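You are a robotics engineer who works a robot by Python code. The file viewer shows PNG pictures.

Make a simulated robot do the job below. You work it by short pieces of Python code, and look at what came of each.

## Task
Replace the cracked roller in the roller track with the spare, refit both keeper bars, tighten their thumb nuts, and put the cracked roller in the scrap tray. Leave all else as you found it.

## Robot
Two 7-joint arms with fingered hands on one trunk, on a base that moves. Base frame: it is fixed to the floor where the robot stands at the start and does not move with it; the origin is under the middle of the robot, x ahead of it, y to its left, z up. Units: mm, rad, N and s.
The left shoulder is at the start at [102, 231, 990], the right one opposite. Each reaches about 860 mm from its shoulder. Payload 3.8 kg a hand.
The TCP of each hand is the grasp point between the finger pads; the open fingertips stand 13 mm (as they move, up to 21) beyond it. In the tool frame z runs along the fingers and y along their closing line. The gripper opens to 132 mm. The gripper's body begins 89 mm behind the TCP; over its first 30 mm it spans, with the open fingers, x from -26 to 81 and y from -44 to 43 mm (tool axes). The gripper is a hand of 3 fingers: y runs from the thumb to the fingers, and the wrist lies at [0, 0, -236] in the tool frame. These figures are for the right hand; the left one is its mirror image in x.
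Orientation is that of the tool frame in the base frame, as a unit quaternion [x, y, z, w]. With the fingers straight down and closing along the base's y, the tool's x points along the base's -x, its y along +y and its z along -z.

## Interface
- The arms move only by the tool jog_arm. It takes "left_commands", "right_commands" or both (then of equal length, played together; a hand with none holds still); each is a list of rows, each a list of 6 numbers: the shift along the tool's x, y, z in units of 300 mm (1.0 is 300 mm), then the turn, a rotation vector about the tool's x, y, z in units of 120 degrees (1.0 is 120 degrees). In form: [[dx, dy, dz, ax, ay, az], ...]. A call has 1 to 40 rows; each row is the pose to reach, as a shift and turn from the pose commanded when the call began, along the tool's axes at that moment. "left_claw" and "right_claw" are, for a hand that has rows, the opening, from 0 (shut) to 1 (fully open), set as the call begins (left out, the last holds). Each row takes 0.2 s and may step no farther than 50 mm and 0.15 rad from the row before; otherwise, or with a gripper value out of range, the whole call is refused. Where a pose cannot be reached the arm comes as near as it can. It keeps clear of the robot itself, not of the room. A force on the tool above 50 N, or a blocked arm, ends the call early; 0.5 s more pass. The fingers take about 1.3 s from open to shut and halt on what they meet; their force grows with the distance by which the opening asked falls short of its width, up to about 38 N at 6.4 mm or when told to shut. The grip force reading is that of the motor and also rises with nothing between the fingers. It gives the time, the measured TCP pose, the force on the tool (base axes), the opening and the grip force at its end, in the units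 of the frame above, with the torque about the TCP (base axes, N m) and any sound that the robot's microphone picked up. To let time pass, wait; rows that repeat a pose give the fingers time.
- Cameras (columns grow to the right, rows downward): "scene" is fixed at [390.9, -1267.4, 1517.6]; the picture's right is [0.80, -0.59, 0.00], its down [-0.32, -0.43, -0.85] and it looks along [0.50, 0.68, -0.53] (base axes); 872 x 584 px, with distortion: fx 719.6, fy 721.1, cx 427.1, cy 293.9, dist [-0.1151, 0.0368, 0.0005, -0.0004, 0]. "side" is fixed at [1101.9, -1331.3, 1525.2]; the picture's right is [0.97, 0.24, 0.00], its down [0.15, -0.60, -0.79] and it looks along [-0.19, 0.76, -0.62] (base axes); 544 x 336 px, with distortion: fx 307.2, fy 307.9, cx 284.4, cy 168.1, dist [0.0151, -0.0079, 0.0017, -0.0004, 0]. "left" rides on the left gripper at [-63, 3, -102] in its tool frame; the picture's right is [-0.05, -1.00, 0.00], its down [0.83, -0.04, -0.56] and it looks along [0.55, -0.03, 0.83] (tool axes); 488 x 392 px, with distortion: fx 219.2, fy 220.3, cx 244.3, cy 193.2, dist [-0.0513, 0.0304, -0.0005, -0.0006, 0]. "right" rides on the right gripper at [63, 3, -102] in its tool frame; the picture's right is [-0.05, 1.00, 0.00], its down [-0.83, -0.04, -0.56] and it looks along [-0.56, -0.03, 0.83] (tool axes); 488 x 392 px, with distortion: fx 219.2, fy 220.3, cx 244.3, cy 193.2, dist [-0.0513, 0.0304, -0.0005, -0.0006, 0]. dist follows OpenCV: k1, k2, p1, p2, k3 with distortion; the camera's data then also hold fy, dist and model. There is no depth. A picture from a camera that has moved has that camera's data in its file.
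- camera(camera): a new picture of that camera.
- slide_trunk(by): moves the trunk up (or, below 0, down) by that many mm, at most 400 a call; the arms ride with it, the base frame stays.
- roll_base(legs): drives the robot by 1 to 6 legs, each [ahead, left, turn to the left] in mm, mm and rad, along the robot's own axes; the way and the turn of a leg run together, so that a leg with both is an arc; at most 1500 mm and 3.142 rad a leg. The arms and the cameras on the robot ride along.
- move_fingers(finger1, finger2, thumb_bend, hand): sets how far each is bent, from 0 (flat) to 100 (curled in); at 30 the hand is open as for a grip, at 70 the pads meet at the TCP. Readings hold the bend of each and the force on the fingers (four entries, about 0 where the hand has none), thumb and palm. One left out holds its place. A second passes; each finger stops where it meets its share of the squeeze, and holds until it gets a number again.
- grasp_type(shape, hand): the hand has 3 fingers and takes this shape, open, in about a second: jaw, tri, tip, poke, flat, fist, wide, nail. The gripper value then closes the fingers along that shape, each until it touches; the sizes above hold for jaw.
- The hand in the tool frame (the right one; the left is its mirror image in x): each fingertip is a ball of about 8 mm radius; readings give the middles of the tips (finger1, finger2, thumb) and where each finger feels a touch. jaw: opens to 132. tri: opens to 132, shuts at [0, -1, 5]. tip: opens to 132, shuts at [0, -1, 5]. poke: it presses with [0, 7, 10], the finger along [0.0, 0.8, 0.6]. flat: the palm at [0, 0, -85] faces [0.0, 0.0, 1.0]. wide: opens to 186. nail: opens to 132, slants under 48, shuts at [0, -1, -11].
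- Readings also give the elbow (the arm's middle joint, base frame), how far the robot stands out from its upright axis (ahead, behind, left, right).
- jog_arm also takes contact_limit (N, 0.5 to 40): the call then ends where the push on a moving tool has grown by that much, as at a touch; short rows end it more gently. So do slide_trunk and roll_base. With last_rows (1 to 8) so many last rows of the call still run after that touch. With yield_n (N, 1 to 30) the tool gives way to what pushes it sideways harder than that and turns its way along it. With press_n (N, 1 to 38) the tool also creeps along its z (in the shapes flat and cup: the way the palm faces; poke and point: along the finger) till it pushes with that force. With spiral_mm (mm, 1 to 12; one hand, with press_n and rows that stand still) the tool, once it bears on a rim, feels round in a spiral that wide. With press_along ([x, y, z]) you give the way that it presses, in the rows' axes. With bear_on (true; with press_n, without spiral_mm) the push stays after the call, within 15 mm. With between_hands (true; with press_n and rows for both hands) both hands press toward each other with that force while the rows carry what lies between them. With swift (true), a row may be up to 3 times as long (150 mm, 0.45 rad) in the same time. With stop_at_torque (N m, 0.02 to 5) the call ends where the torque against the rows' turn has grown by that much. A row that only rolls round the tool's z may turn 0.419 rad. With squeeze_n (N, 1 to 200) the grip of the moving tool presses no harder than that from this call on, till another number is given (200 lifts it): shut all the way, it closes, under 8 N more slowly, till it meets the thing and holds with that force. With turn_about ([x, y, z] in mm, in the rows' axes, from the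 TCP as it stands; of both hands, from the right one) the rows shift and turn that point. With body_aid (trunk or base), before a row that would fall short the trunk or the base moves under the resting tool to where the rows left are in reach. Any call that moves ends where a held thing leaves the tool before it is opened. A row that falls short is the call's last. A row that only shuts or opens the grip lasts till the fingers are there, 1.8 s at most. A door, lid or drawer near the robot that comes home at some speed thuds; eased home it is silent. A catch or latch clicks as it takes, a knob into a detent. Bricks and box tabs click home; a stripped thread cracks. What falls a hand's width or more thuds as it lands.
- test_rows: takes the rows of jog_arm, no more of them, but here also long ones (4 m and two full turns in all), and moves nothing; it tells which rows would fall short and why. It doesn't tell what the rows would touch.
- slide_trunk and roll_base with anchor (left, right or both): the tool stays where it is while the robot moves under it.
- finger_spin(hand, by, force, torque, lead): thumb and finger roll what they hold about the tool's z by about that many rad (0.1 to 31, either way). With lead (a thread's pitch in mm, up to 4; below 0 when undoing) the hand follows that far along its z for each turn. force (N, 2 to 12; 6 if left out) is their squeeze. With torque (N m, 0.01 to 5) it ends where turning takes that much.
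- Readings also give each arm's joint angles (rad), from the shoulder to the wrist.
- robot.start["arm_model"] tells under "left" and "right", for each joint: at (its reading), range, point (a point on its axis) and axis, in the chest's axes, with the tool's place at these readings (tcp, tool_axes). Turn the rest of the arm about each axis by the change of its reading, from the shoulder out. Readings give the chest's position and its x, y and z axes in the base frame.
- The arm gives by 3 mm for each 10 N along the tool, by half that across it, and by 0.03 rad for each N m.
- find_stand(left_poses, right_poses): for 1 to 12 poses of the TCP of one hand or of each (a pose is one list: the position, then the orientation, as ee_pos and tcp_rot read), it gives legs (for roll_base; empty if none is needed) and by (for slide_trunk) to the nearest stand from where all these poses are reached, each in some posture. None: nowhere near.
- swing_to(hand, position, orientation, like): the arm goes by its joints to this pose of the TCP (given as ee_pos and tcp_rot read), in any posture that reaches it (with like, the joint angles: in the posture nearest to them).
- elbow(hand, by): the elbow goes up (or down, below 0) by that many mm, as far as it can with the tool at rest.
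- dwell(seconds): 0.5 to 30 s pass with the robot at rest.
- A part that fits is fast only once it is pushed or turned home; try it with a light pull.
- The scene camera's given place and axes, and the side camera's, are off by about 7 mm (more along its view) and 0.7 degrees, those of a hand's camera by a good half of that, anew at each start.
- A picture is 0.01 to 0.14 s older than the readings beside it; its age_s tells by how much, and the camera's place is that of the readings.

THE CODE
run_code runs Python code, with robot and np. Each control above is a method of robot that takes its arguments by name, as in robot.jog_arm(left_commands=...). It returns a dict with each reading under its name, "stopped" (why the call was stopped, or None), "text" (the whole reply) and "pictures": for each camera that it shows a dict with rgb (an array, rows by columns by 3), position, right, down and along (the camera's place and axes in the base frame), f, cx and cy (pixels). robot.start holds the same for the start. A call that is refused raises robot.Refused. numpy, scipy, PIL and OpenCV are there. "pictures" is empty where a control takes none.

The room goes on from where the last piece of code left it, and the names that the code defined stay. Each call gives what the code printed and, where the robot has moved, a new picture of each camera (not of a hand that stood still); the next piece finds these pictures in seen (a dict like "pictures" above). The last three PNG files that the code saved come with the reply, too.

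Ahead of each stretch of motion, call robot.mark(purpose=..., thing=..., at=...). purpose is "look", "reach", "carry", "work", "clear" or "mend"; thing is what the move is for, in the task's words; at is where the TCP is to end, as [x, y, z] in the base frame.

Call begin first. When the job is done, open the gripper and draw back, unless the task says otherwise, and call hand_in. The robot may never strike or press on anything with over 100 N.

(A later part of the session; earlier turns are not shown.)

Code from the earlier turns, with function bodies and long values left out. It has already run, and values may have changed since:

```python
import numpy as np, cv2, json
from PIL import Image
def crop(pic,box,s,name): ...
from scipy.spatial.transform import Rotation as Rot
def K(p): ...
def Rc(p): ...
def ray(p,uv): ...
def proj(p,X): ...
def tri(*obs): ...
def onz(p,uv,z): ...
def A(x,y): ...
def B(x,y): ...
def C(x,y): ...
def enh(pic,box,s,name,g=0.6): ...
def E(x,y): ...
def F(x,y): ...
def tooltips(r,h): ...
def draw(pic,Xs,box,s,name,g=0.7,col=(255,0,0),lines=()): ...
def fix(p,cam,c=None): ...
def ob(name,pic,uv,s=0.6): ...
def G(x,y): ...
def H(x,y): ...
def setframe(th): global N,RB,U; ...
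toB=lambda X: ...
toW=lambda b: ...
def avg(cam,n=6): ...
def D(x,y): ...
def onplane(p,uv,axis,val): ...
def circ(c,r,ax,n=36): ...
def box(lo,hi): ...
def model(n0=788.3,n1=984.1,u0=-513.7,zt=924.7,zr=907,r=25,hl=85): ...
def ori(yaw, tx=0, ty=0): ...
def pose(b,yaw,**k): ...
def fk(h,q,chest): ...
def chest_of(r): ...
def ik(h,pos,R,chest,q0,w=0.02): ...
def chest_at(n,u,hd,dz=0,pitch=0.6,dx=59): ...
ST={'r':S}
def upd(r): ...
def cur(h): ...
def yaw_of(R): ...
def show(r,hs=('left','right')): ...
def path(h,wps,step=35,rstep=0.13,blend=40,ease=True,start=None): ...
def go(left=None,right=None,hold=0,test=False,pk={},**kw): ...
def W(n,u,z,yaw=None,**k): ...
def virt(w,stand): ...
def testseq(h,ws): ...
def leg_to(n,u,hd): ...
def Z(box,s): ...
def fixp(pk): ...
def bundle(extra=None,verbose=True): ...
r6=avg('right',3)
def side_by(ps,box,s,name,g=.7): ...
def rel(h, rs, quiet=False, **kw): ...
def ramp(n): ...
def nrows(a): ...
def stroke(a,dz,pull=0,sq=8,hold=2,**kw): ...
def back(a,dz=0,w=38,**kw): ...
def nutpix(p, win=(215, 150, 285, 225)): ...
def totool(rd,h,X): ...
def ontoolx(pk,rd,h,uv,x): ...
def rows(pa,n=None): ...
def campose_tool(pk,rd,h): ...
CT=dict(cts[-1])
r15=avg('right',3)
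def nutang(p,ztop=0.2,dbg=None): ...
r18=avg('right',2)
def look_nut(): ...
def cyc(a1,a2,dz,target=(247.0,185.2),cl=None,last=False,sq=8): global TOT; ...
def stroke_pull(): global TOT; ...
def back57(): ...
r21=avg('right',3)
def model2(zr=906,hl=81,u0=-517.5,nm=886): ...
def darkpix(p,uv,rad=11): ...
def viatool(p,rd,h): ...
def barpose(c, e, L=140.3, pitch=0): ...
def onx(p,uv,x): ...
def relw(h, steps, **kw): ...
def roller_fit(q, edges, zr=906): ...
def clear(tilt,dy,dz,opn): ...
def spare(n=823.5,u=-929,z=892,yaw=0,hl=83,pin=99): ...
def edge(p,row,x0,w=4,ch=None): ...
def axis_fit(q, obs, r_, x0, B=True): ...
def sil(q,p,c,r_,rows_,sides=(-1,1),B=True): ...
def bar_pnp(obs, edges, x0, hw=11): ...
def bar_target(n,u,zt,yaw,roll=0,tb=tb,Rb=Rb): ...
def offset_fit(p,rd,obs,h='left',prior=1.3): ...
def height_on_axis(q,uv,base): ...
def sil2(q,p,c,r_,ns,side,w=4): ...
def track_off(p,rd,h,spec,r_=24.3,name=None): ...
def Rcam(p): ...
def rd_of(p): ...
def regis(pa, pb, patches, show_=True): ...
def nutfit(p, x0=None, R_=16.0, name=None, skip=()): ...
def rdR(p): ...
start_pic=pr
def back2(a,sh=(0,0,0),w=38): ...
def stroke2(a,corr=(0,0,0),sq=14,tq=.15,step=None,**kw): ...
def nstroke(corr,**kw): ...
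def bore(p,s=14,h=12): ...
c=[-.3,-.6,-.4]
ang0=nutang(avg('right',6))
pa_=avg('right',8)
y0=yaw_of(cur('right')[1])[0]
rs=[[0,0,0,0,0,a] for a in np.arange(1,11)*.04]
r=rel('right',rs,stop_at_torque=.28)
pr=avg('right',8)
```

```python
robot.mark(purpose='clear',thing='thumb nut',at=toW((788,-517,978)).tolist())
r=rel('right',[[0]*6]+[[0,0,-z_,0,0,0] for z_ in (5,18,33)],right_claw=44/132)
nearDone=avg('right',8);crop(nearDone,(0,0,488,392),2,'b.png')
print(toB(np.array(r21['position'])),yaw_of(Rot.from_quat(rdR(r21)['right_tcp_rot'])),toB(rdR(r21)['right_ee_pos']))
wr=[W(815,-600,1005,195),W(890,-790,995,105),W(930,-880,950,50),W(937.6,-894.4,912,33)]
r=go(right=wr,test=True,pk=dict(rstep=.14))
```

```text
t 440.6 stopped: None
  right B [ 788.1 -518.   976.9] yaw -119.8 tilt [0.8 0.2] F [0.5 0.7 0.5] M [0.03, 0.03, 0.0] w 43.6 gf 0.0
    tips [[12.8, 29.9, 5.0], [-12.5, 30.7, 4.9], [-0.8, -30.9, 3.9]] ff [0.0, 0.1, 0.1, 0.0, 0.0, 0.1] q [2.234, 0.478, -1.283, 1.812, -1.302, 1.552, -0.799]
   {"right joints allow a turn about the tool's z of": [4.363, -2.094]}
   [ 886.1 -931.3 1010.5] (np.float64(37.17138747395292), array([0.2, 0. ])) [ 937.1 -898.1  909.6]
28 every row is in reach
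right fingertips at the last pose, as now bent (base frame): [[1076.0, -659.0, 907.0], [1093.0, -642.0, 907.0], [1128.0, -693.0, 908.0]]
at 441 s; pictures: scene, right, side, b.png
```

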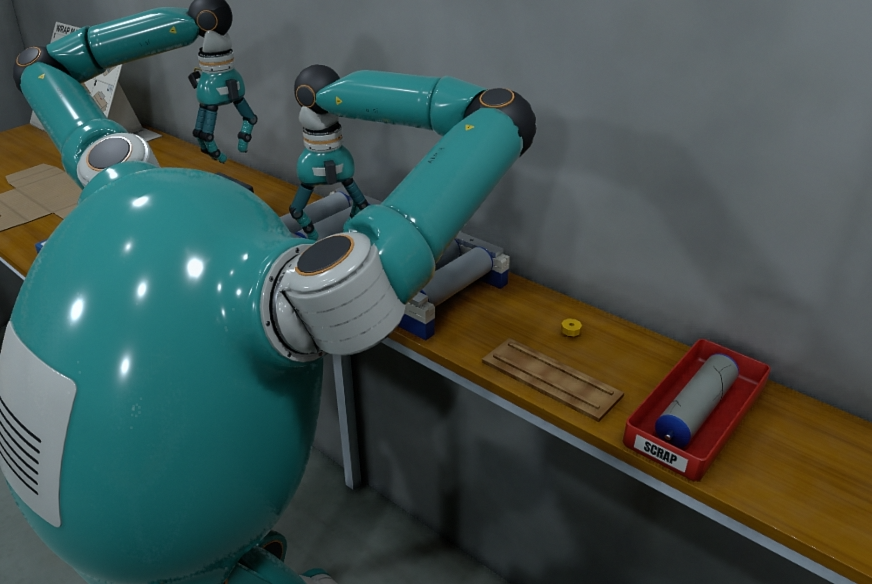

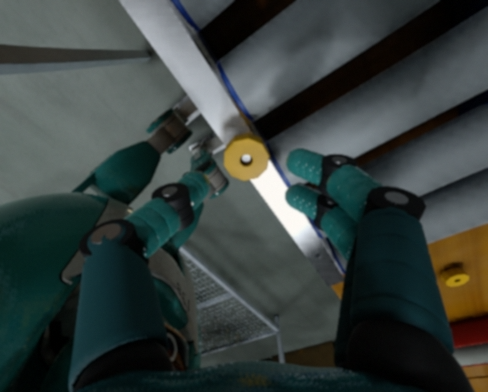

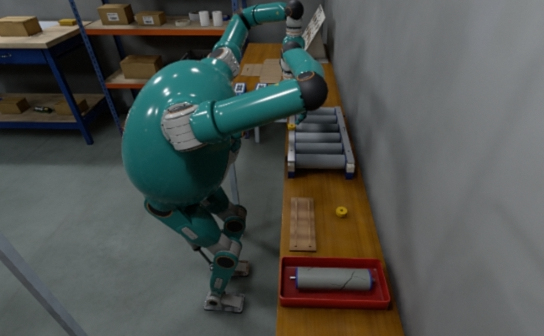

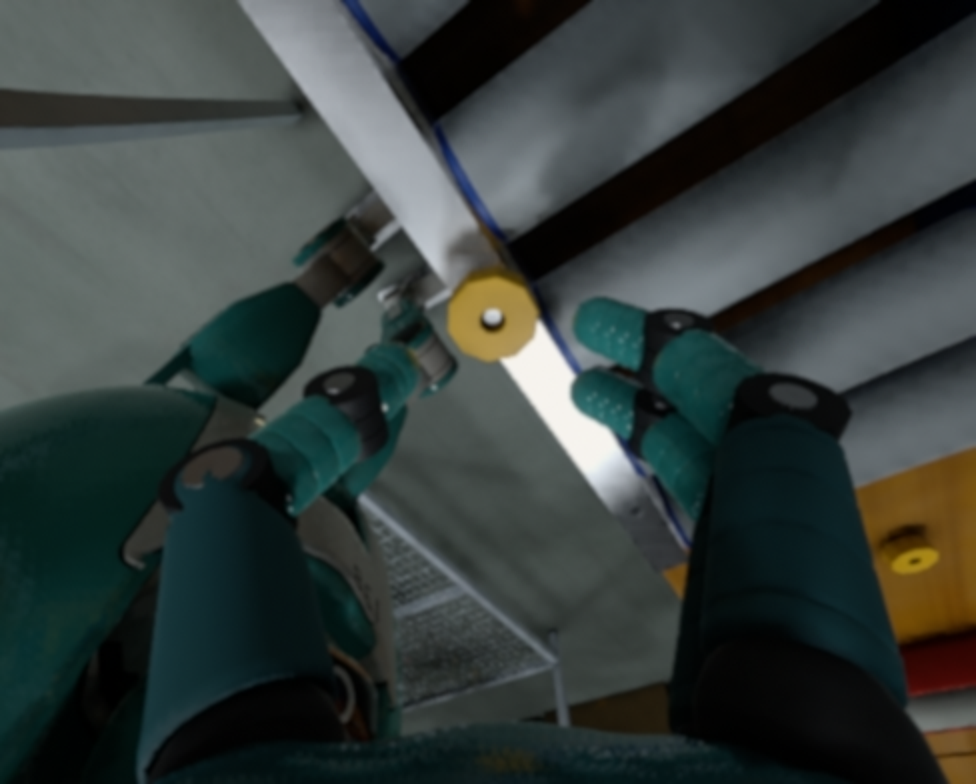

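```python
robot.mark(purpose='reach',thing='thumb nut',at=toW((937.6,-894.4,878)).tolist())
wr=[W(815,-600,1005,195),W(890,-790,995,105),W(930,-880,950,52),W(937.6,-894.6,912,36)]
r=go(right=wr,pk=dict(rstep=.14))
pr=avg('right',8);pw=viatool(pr,ST['r'],'right');uv=proj(pw,toW((937.6,-894.4,878)))[0];u2=darkpix(pr,uv,8);print(uv,u2,toB(onz(pw,u2,878)))
side_by([r21,pr],(170,110,330,260),3.5,'a.png')
zt=toB(cur('right')[0])[2]-878;print(zt,onz(CT,u2,zt))
```

```text
t 446.7 stopped: None
  right B [ 935.8 -891.8  911.5] yaw 35.9 tilt [-0.4  0.2] F [0.2 0.3 0.6] M [-0.02, -0.01, 0.01] w 43.6 gf 0.0
    tips [[12.8, 29.9, 5.0], [-12.5, 30.7, 4.9], [-0.8, -30.9, 3.9]] ff [0.0, 0.0, 0.0, 0.0, 0.0, 0.1] q [2.089, 1.41, -1.696, 1.852, -1.321, 1.344, 1.765]
   {"right joints allow a turn about the tool's z of": [1.222, -4.712]}
   [242.2 161.4] [243.6 159.9] [ 936.1 -894.2  878. ]
33.5 [ 1.  -2.3 33.5]
at 447 s; pictures: scene, right, side, a.png
```

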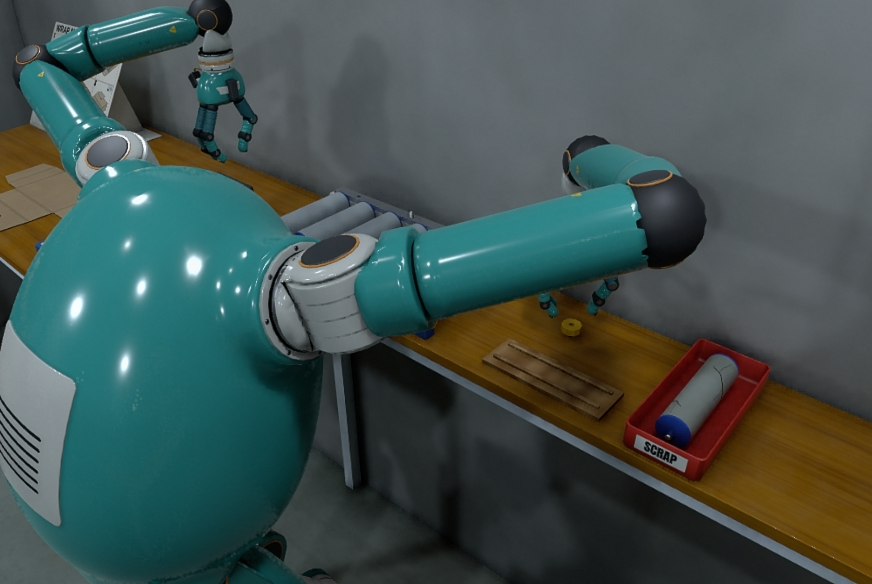

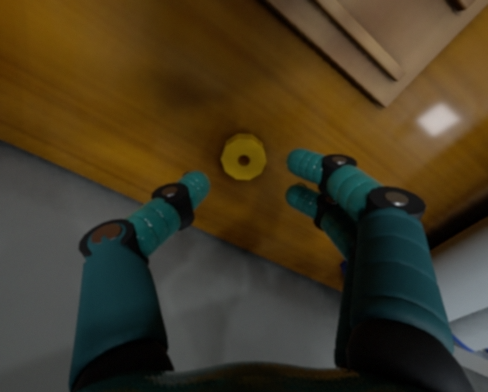

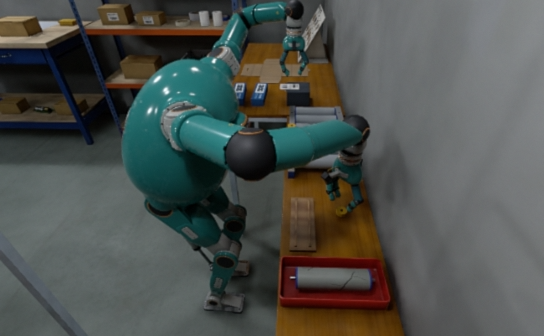

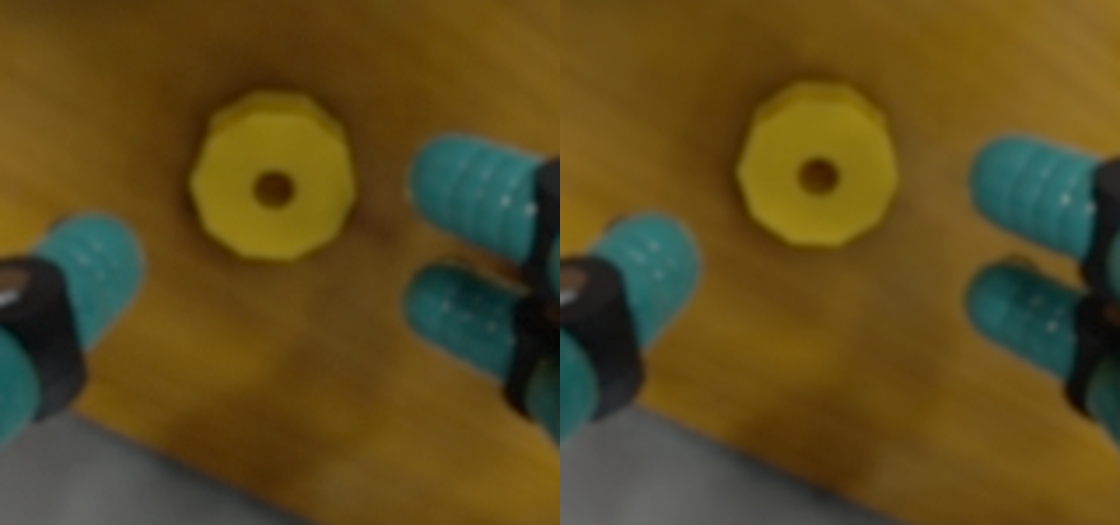

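```python
d=np.array([.4,-2.2,33.6])
rs=[[d[0]*min(1,2*s),d[1]*min(1,2*s),d[2]*s,0,0,0] for s in (.1,.3,.55,.78,.93,1)]
r=rel('right',rs)
pr=avg('right',8);uv=nutpix(pr);print(uv,nutang(pr),onz(CT,uv,0),nutfit(pr,name='a.png'))
```

```text
t 448.2 stopped: None
  right B [ 938.2 -894.6  878.3] yaw 36.1 tilt [-0.4  0.2] F [0.1 1.  0.6] M [-0.01, 0.02, -0.01] w 43.6 gf 0.0
    tips [[12.8, 29.9, 5.0], [-12.5, 30.7, 4.9], [-0.8, -30.9, 3.9]] ff [0.0, 0.1, 0.0, 0.0, 0.0, 0.0] q [2.025, 1.391, -1.712, 1.848, -1.368, 1.279, 1.768]
   {"right joints allow a turn about the tool's z of": [1.222, -4.712]}
   [247.6 186.1] (-10.5, 0.22, 15.97) [0.1 0.  0. ] (array([  0.8,  -0. ,  -1.2, -11.3]), 0.07)
at 448 s; pictures: scene, right, side, a.png
```

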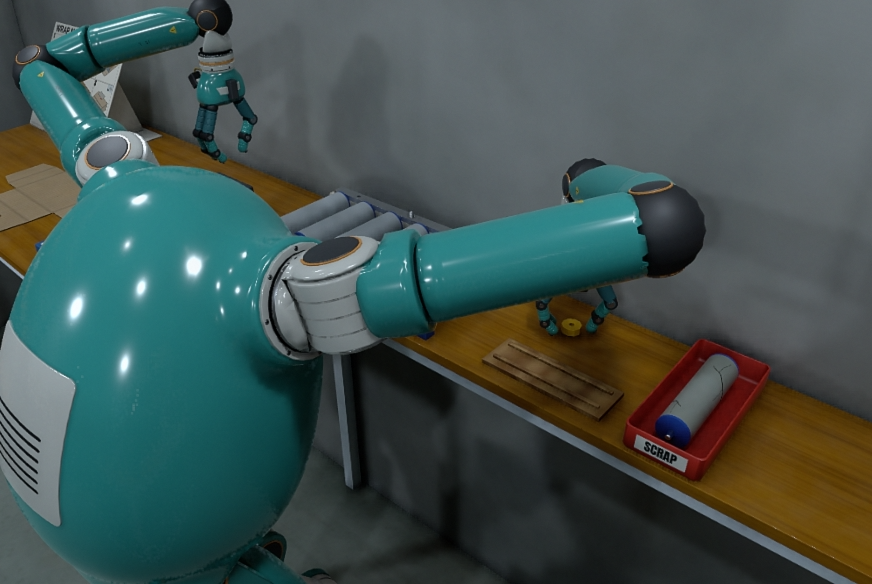

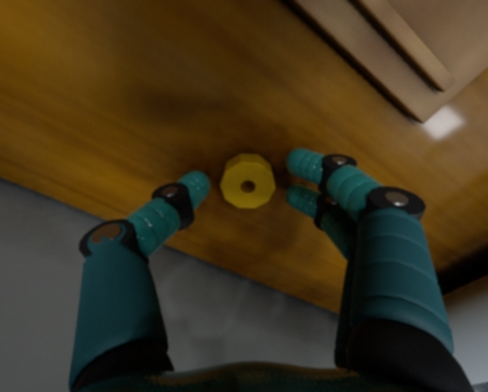

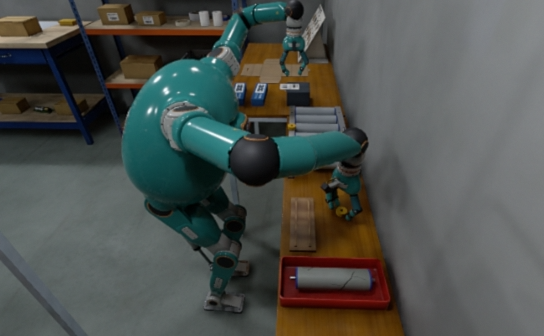

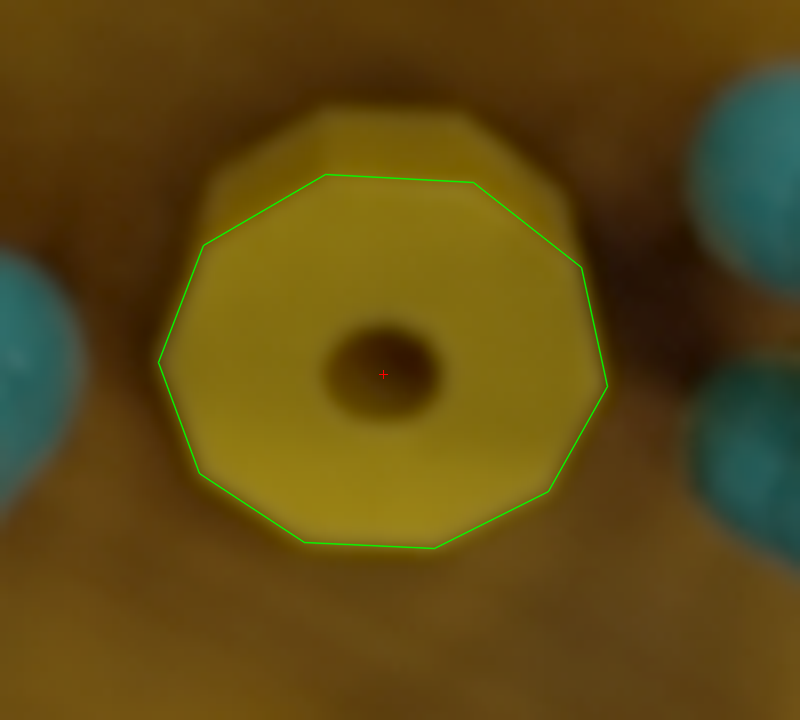

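```python
r=rel('right',[[0,0,.5,0,0,0]]*5,right_claw=0,squeeze_n=14)
pr=avg('right',6);uv=nutpix(pr);print(uv,nutfit(pr));grip2=pr
if r['right_finger forces'][4]>6 and np.hypot(uv[0]-247.5,uv[1]-186.5)<4:
    robot.mark(purpose='carry',thing='thumb nut',at=toW((983,-517.5,950)).tolist())
    wr=[W(938,-890,930,36),W(945,-800,990,35),W(968,-610,1008,35),W(982.5,-517.5,1003,35)]
    r=go(right=wr,test=True)
    if 'every row is in reach' in r['text']:
        r=go(right=wr,pk=dict(step=30))
        hov2=avg('right',16);hov2_r=ST['r'];pw=viatool(hov2,hov2_r,'right');print(nutpix(hov2))
        draw(pw,[toW((983,-517.5,z_)) for z_ in (926.4,937.2)],(190,100,310,230),7,'a.png')
        crop(hov2,(0,0,488,392),2,'b.png')
```

```text
t 449.9 stopped: None
  right B [ 938.1 -894.4  878.1] yaw 36.1 tilt [-0.4  0.2] F [ 0.4  0.2 -0.8] M [0.04, 0.01, 0.01] w 22.5 gf 13.7
    tips [[11.8, 18.8, 5.1], [-12.2, 16.5, 4.3], [0.1, -19.2, 3.2]] ff [7.2, 4.8, 0.0, 0.0, 11.4, 0.1] q [2.023, 1.391, -1.712, 1.845, -1.37, 1.278, 1.765]
   {'left_mean force': [-0.09, 0.29, -0.32], 'right_mean force': [0.05, -0.33, 0.36], 'right_touch': [[9.2, 13.8, 4.8], [-10.4, 13.8, 4.2], [-1.0, -12.8, 3.9]], "right joints allow a turn about the tool's z of": [1.222, -4.712]}
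   [252.2 187.9] (array([ -0.2,   2.5,  -2.3, -12.7]), 1.01)
at 450 s; pictures: scene, right, side
```

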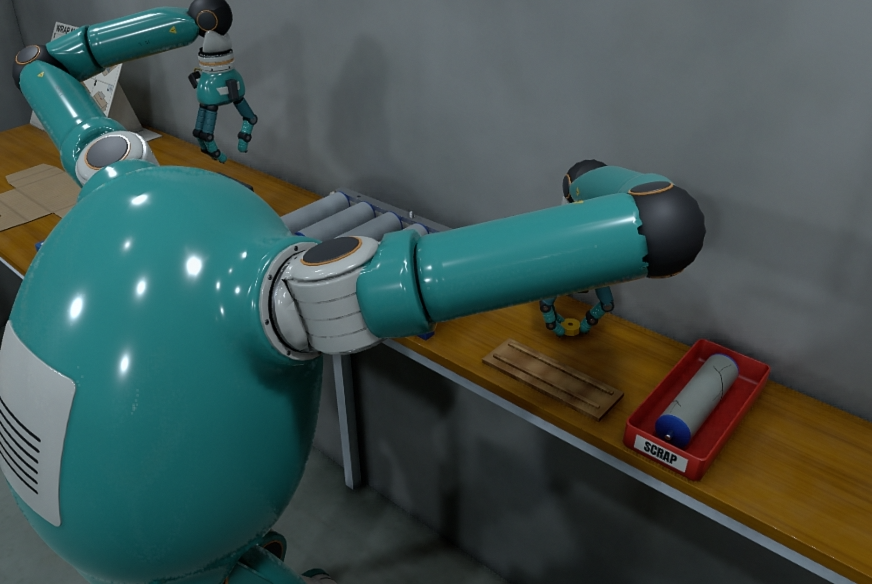

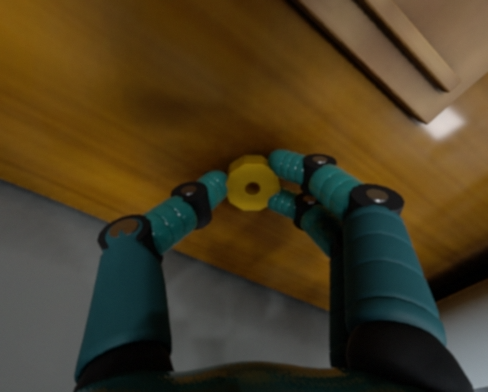

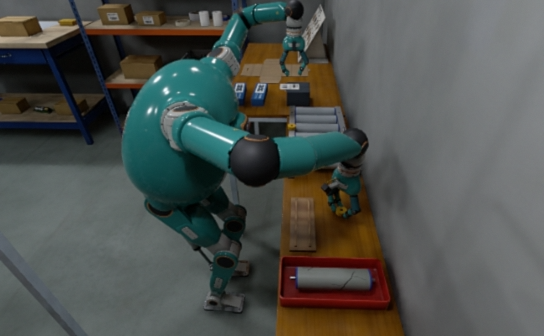

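```python
grip2=avg('right',16);side_by([start_pic,grip2],(195,135,315,235),5.4,'a.png',g=.55)
sc=avg('scene',12);crop(sc,(535,295,615,350),12,'b.png')
sd=avg('side',16);crop(sd,(320,190,365,230),18,'c.png')
```

```text
at 450 s; pictures: a.png, b.png, c.png
```

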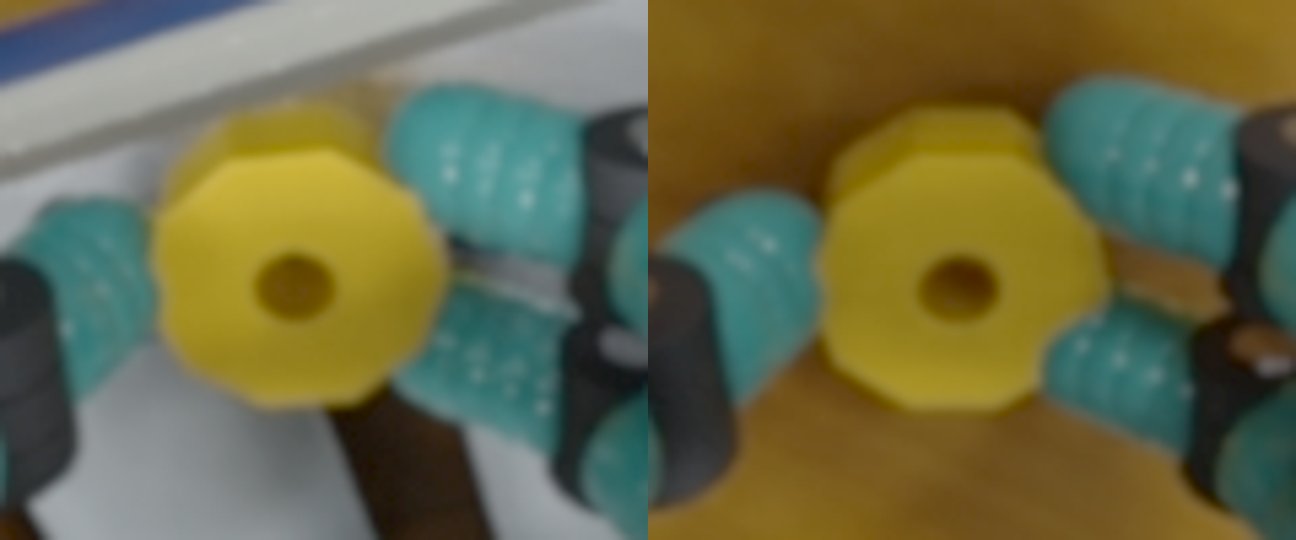

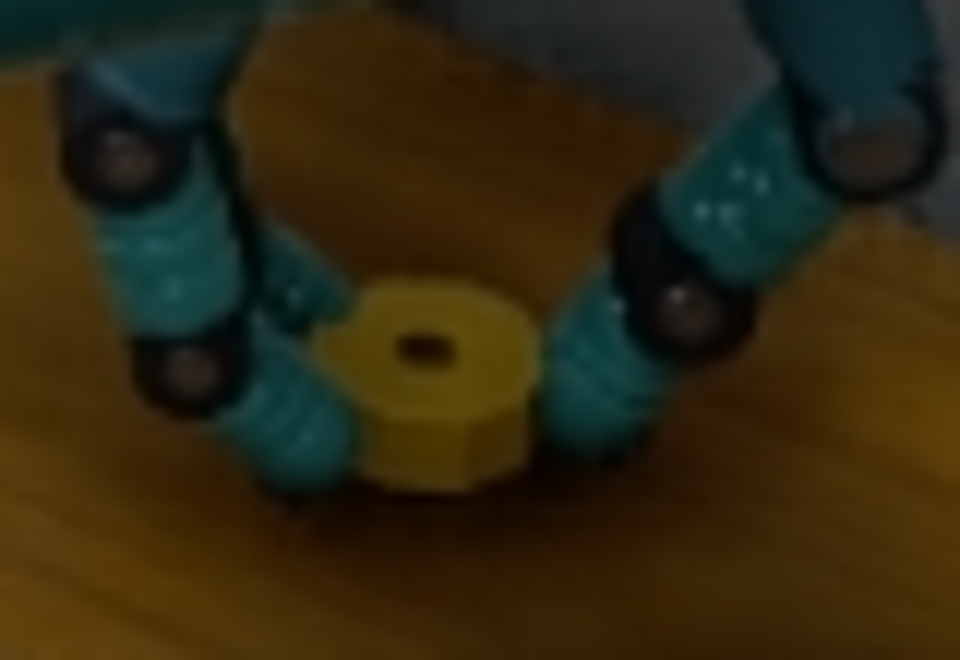

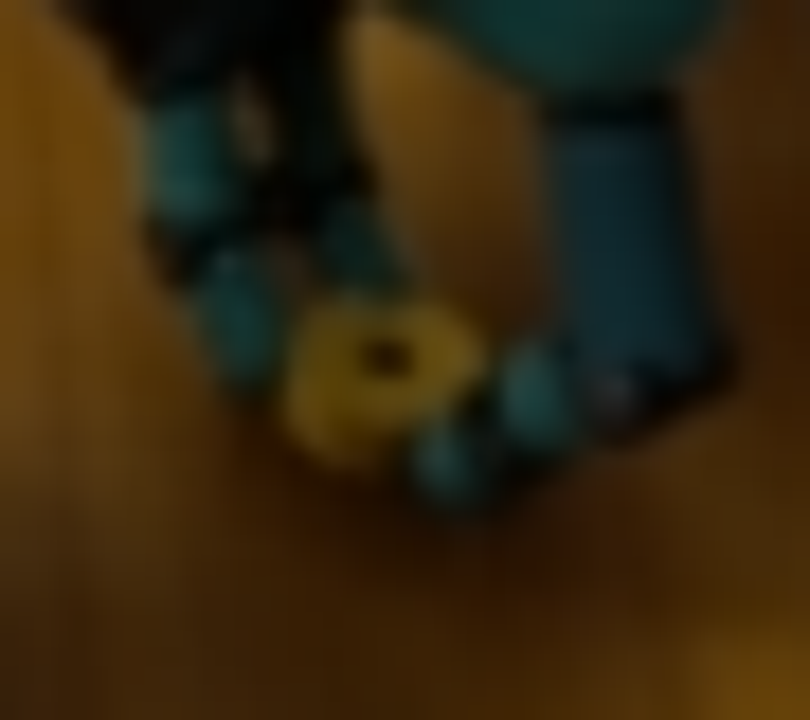

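```python
def nutlines(x,R_=16.3,h=10):
    t=np.radians(x[3]+36*np.arange(11));R=Rot.from_rotvec(np.radians([x[4],x[5],0]));top=np.c_[R_*np.cos(t),R_*np.sin(t),0*t];bot=top+[0,0,h]
    L=[x[:3]+R.apply(top)];k=[i for i in range(10) if np.cos(t[i])>.2]
    L+=[x[:3]+R.apply([top[i],bot[i]]) for i in k]+[x[:3]+R.apply([bot[i],bot[i+1]]) for i in range(10) if np.cos(t[i]+.314)>.3]
    tt=np.linspace(0,2*np.pi,30);L.append(x[:3]+R.apply(np.c_[4.1*np.cos(tt),4.1*np.sin(tt),0*tt]));return L
def stretch(p,lo,hi):
    return dict(CT,rgb=(255*np.clip((p['rgb'].astype(float)-lo)/(hi-lo),0,1)).astype(np.uint8))
uv=nutpix(grip2);c=onz(CT,uv,-.3);print(c)
draw(stretch(grip2,20,150),[],(212,145,292,220),12,'a.png',g=1,lines=nutlines(np.r_[c,-14,0,0]))
draw(stretch(grip2,20,150),[],(212,145,292,220),12,'b.png',g=1)
```

```text
[-1.   2.6 -0.3]
at 450 s; pictures: a.png, b.png
```

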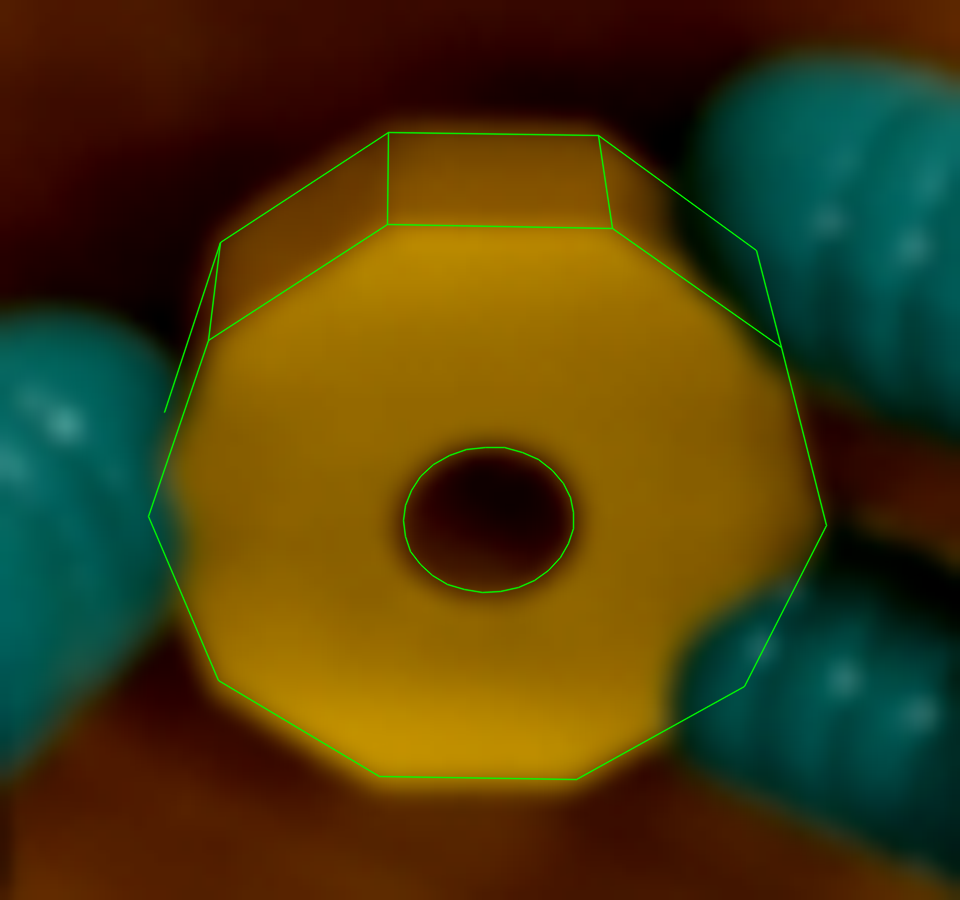

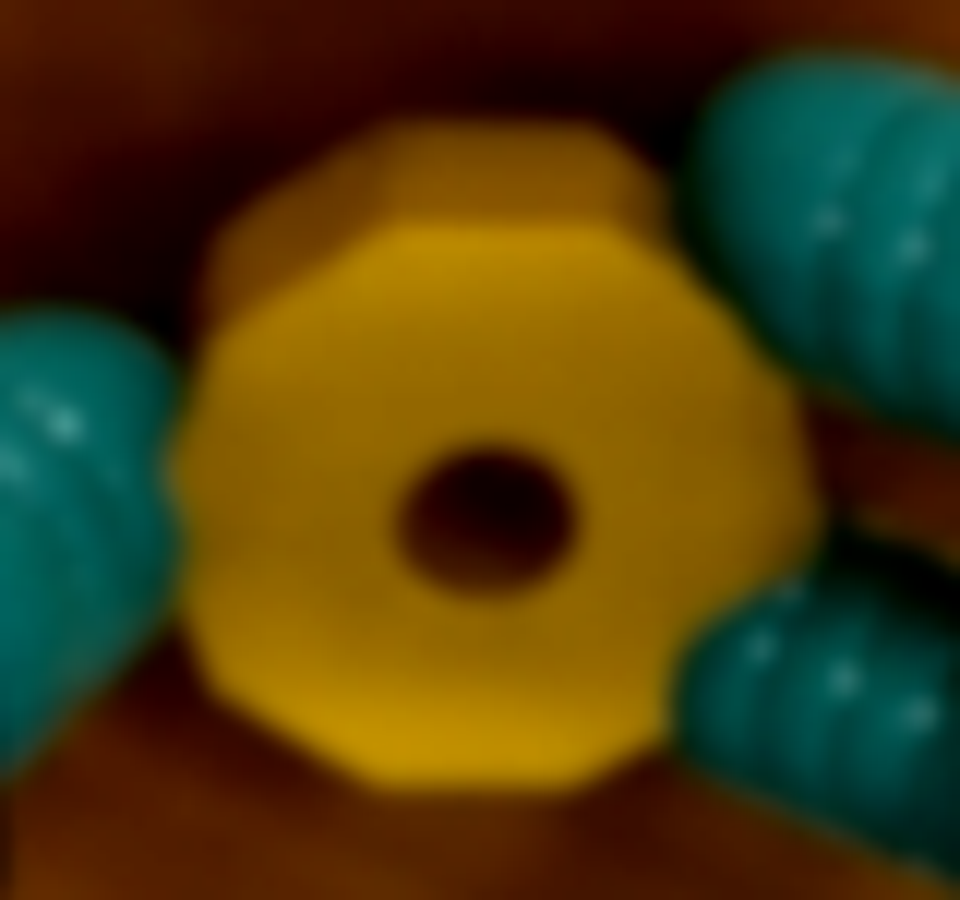

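```python
robot.mark(purpose='carry',thing='thumb nut',at=toW((983,-519,950)).tolist())
wr=[W(938,-890,930,36),W(945,-800,990,35),W(968,-610,1008,34),W(983,-519.5,1003,33)]
r=go(right=wr,test=True)
if 'every row is in reach' in r['text']:
    r=go(right=wr,pk=dict(step=30))
    hov2=avg('right',16);hov2_r=ST['r'];pw=viatool(hov2,hov2_r,'right');print(nutpix(hov2))
    draw(pw,[toW((983,-517.5,z_)) for z_ in (926.4,937.2)],(190,100,310,230),7,'a.png')
    crop(hov2,(0,0,488,392),2,'b.png')
```

```text
15 every row is in reach
right fingertips at the last pose, as now bent (base frame): [[1050.0, -293.0, 997.0], [1069.0, -278.0, 998.0], [1085.0, -311.0, 999.0]]
t 453.8 stopped: None
  right B [ 983.1 -520.  1001.8] yaw 33.2 tilt [ 0.3 -0.2] F [-1.  -0.4 -0.2] M [-0.01, 0.0, 0.0] w 23.0 gf 14.0
    tips [[11.8, 18.8, 5.1], [-11.7, 16.8, 5.4], [0.1, -19.2, 3.2]] ff [8.1, 4.7, 0.0, 0.0, 11.3, 0.0] q [2.349, 0.36, -1.566, 0.974, -1.133, 1.562, 2.073]
   {'right_touch': [[9.6, 14.1, 5.2], [-9.8, 15.4, 3.9], [0.5, -12.8, 3.7]], "right joints allow a turn about the tool's z of": [1.047, -5.061]}
   [252.1 188.5]
at 454 s; pictures: scene, right, side, a.png, b.png
```

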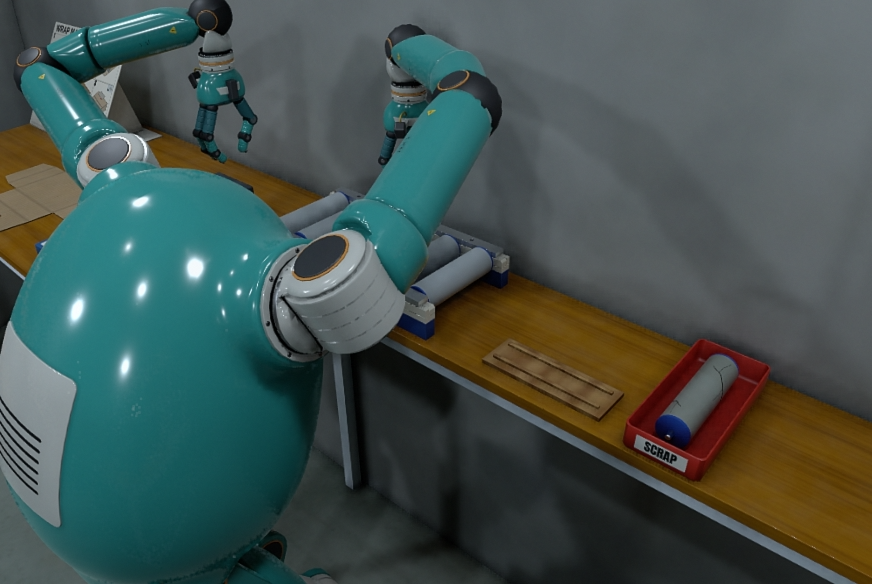

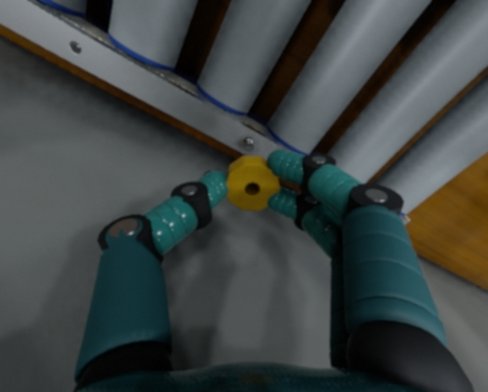

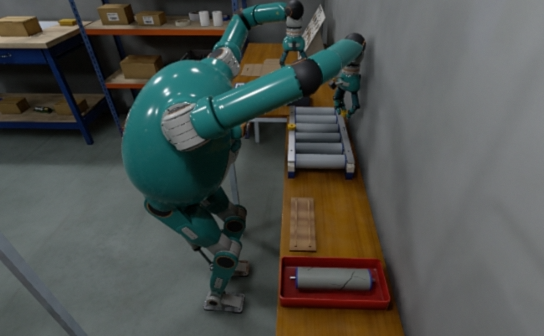

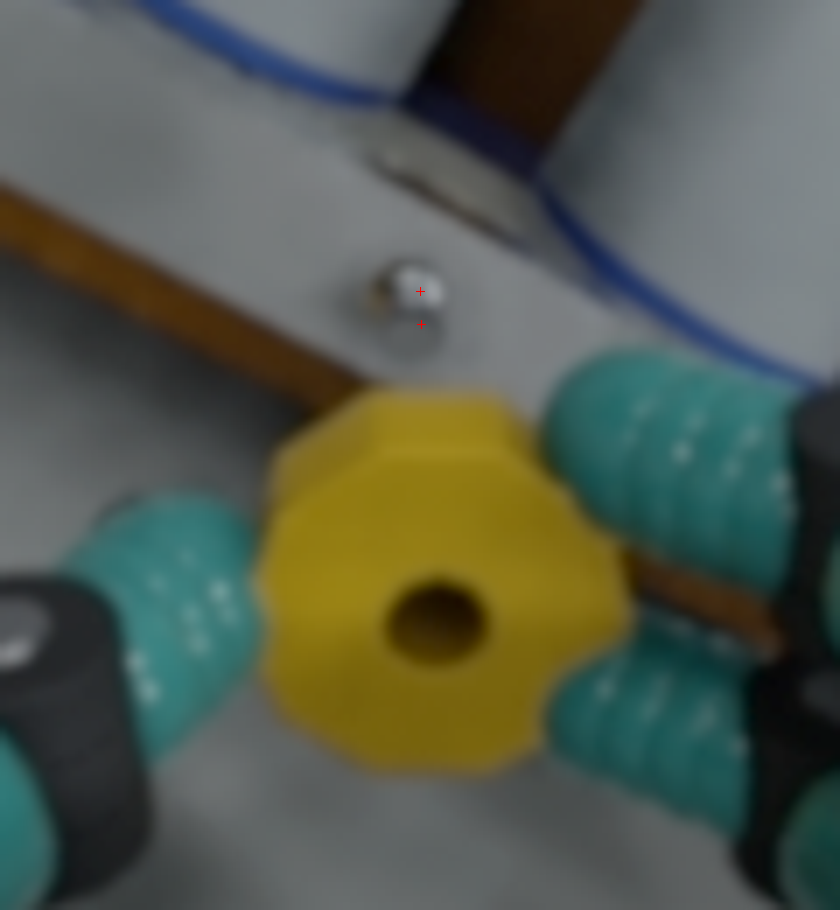

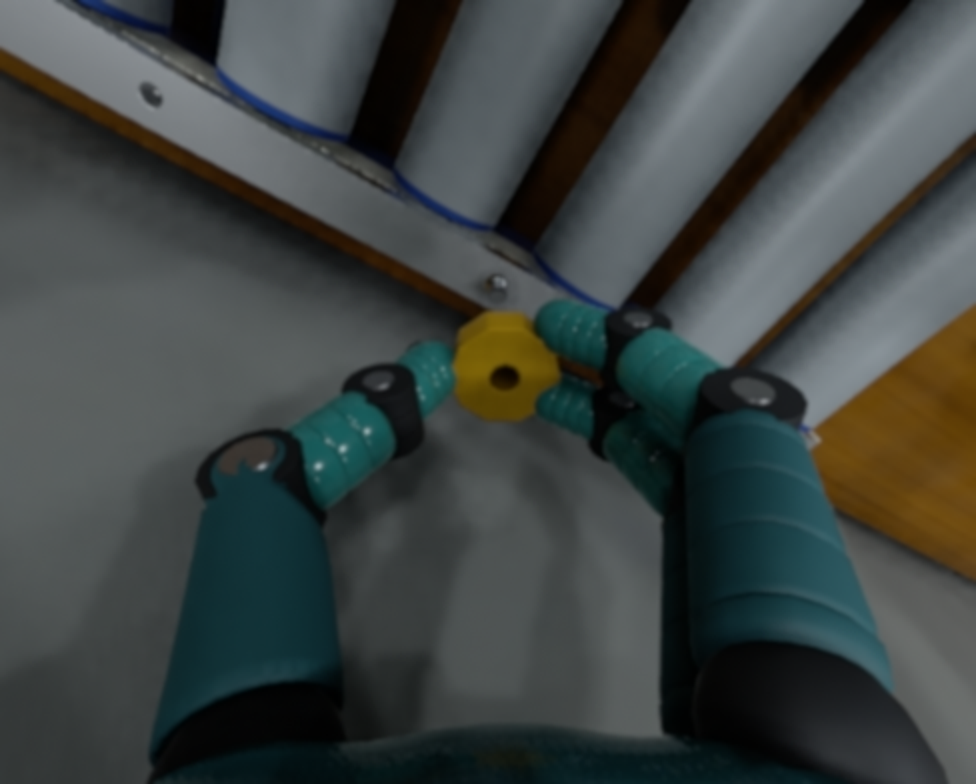

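```python
draw(stretch(hov2,40,130),[],(232,127,266,161),24,'a.png',g=1);draw(stretch(hov2,30,140),[],(58,30,92,64),24,'b.png',g=1)
p0,R0=cur('right');pw=viatool(hov2,hov2_r,'right')
for zz in (925,926.4,928):
    A_=[toB(onz(pw,uv,zz)) for uv in ((75.4,46.8),(247.7,141.4))];s_=toB(onz(pw,(248.7,146.6),zz+10.7))
    print(zz,A_,np.round(np.linalg.norm(A_[0]-A_[1]),1),'stud',s_)
uv=nutpix(hov2)
for zt in (-1.5,0,1.5):print('nut top',zt,toB(p0+R0.apply(onz(CT,uv,zt))))
```

```text
925 [array([ 985.4, -659.7,  925. ]), array([ 984.4, -518.5,  925. ])] 141.2 stud [ 984.5 -517.6  935.7]
926.4 [array([ 985. , -658.9,  926.4]), array([ 984. , -518.7,  926.4])] 140.1 stud [ 984.  -517.9  937.1]
928 [array([ 984.5, -657.9,  928. ]), array([ 983.5, -519. ,  928. ])] 138.9 stud [ 983.5 -518.2  938.7]
nut top -1.5 [ 982.3 -517.5 1003.3]
nut top 0 [ 983.1 -517.  1001.8]
nut top 1.5 [ 983.9 -516.5 1000.3]
at 454 s; pictures: a.png, b.png
```

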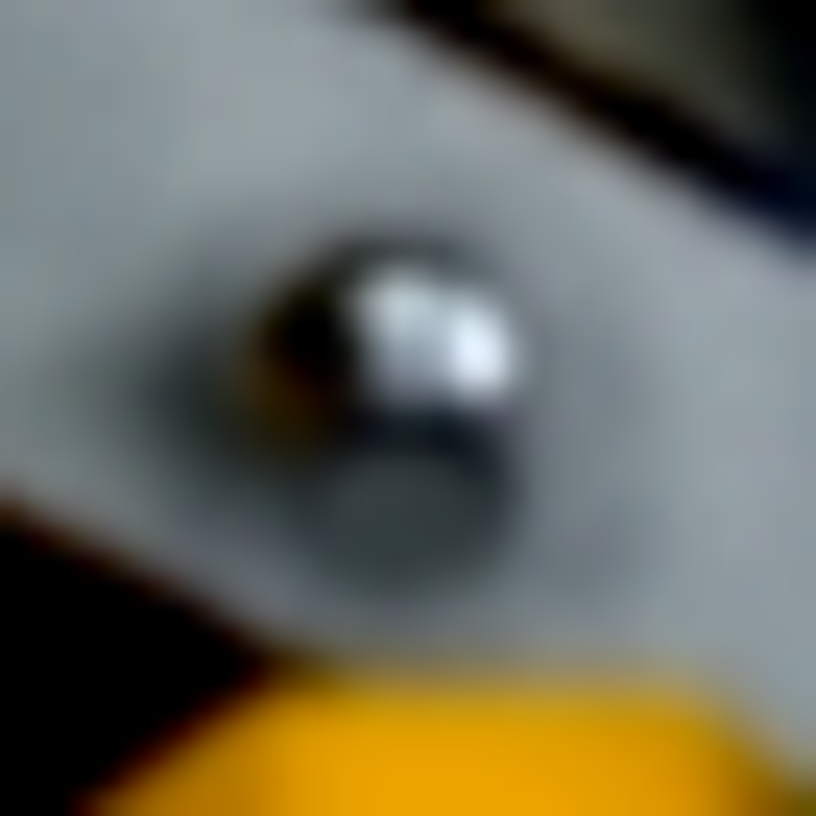

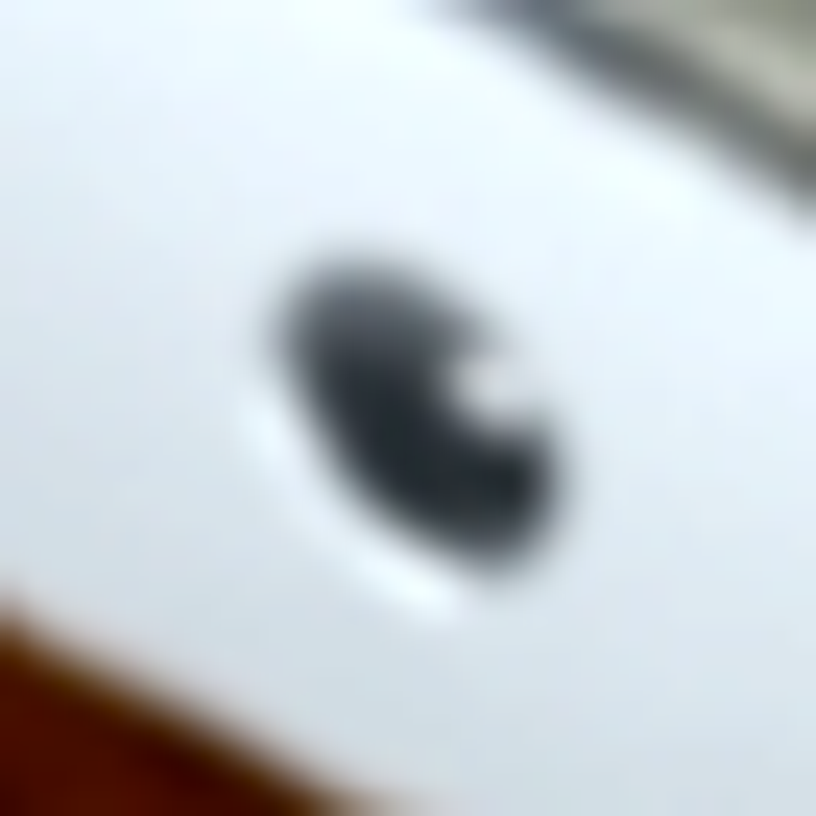

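```python
r=relw('right',[[1.9*min(1,2*s),-.4*min(1,2*s),-41*s] for s in (.12,.38,.66,.88,1)],quiet=True);print(toB(cur('right')[0]),toB(r['right_ft_force']))
r=relw('right',[[0,0,-z_] for z_ in (2,4,5.5,7,8.5,10,11.5,13,14.5,16)],contact_limit=2.5)
start2=avg('right',8);print(nutpix(start2));side_by([r18,start2],(150,110,350,260),3.2,'a.png')
```

```text
[ 984.3 -520.7  960.5] [-0.6  0.7  0. ]
t 457.8 stopped: stopped in row 10 (right hand): the force on the tool changed by as much as was asked; the commanded pose now lies on the row's line, as far along as the tool got
  right B [ 983.9 -520.2  947.4] yaw 33.2 tilt [ 0.4 -0.1] F [ 0.5 -0.5  1.4] M [0.01, 0.02, 0.03] w 22.9 gf 12.3
    tips [[11.8, 19.1, 4.1], [-11.7, 17.9, 4.8], [-0.3, -19.0, 3.3]] ff [7.8, 3.5, 0.0, 0.0, 10.0, 0.1] q [2.272, 0.358, -1.599, 1.038, -1.18, 1.468, 2.107]
   {'right_touch': [[8.9, 14.2, 3.7], [-9.7, 14.7, 5.4], [-0.1, -12.9, 4.0]], "right joints allow a turn about the tool's z of": [0.873, -5.061], 'stopped in row 10 (right hand)': "the force on the tool changed by as much as was asked; the commanded pose now lies on the row's line, as far along as the tool got"}
   [251.9 189. ]
at 458 s; pictures: scene, right, side, a.png
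```

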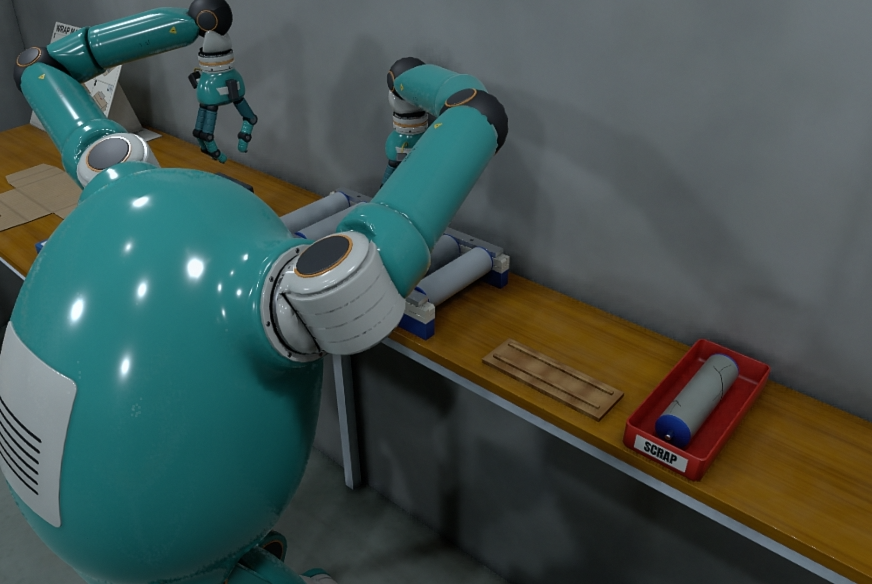

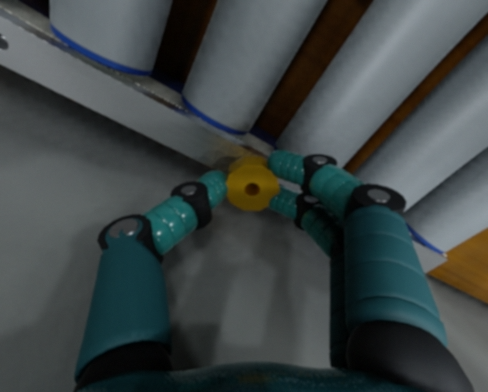

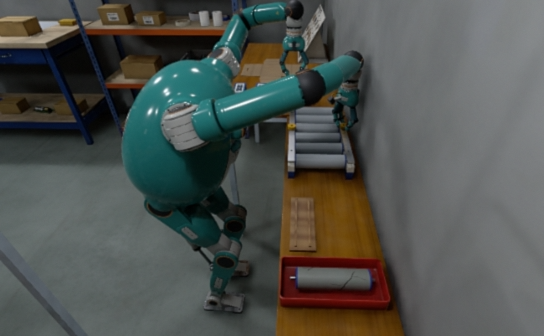

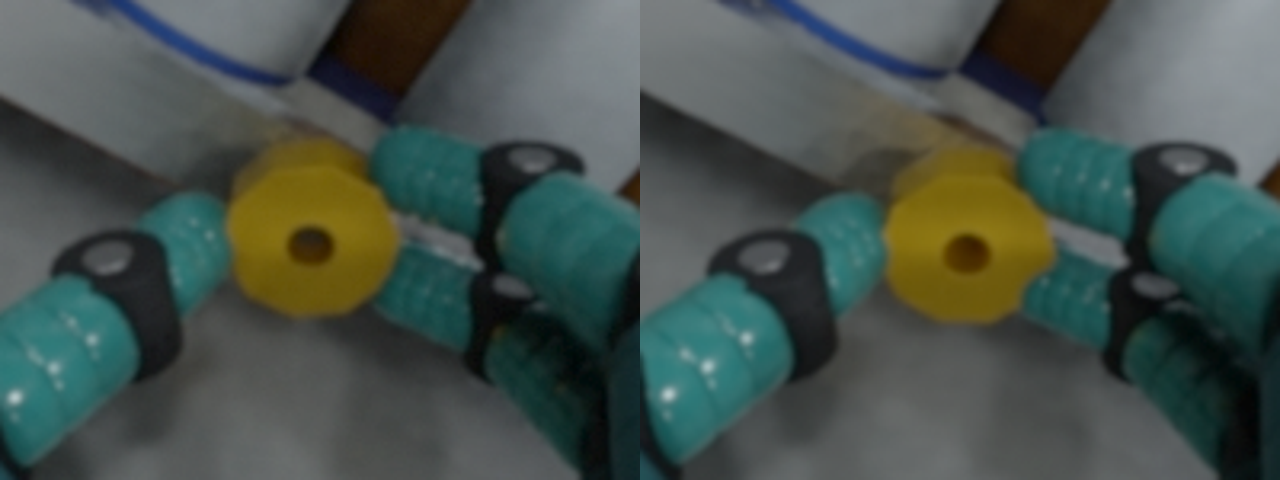

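```python
robot.mark(purpose='work',thing='thumb nut',at=toW((984,-517.7,944)).tolist())
a=np.radians(53)
r=rel('right',[[0,0,0,0,0,a*s] for s in (.15,.4,.65,.87,1)],press_n=2,stop_at_torque=.15,turn_about=[-.7,2.5,0])
pr=avg('right',6);print(nutpix(pr),nutang(pr))
if r['stopped'] is None and np.linalg.norm(r['right_ft_force'])<6:
    r=rel('right',[[0]*6]+[[-.6*s,2.3*s,-1*s,0,0,-np.radians(56)*s] for s in (.3,.7,1)],right_claw=37/132)
    p2=avg('right',6);print(nutpix(p2),nutang(p2),nutfit(p2));side_by([pr,p2],(150,110,350,260),3.2,'a.png')
```

```text
t 459.3 stopped: None
  right B [ 981.6 -519.3  948.6] yaw -20.3 tilt [-0.1 -0.1] F [-0.5  0.   2.8] M [0.01, 0.02, 0.05] w 22.7 gf 14.2
    tips [[11.4, 18.7, 4.8], [-11.7, 17.9, 4.8], [-0.3, -19.0, 3.3]] ff [8.3, 2.9, 0.0, 0.0, 9.5, 0.0] q [2.316, 0.349, -1.682, 1.035, -1.093, 1.429, 3.016]
   {'right_touch': [[8.7, 13.9, 5.1], [-9.4, 15.0, 5.0], [0.1, -12.7, 4.5]], "right joints allow a turn about the tool's z of": [0.0, -5.934]}
   [251.6 188.9] (-7.0, 0.15, 16.0)
t 461.4 stopped: None
  right B [ 982.8 -515.3  949.4] yaw 35.8 tilt [0. 0.] F [-0.2  0.2  0.7] M [0.01, 0.02, 0.01] w 38.2 gf 0.0
    tips [[12.3, 25.8, 4.8], [-12.1, 26.0, 5.1], [0.4, -28.2, 3.7]] ff [0.1, 0.0, 0.0, 0.1, 0.0, 0.0] q [2.271, 0.339, -1.604, 1.016, -1.169, 1.47, 2.049]
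   {"right joints allow a turn about the tool's z of": [1.047, -5.061]}
   [243.7 187.2] (6.3, 0.23, 15.93) (array([ 0.7, -2.1, -2. ,  3.9]), 0.59)
at 461 s; pictures: scene, right, side, a.png
```

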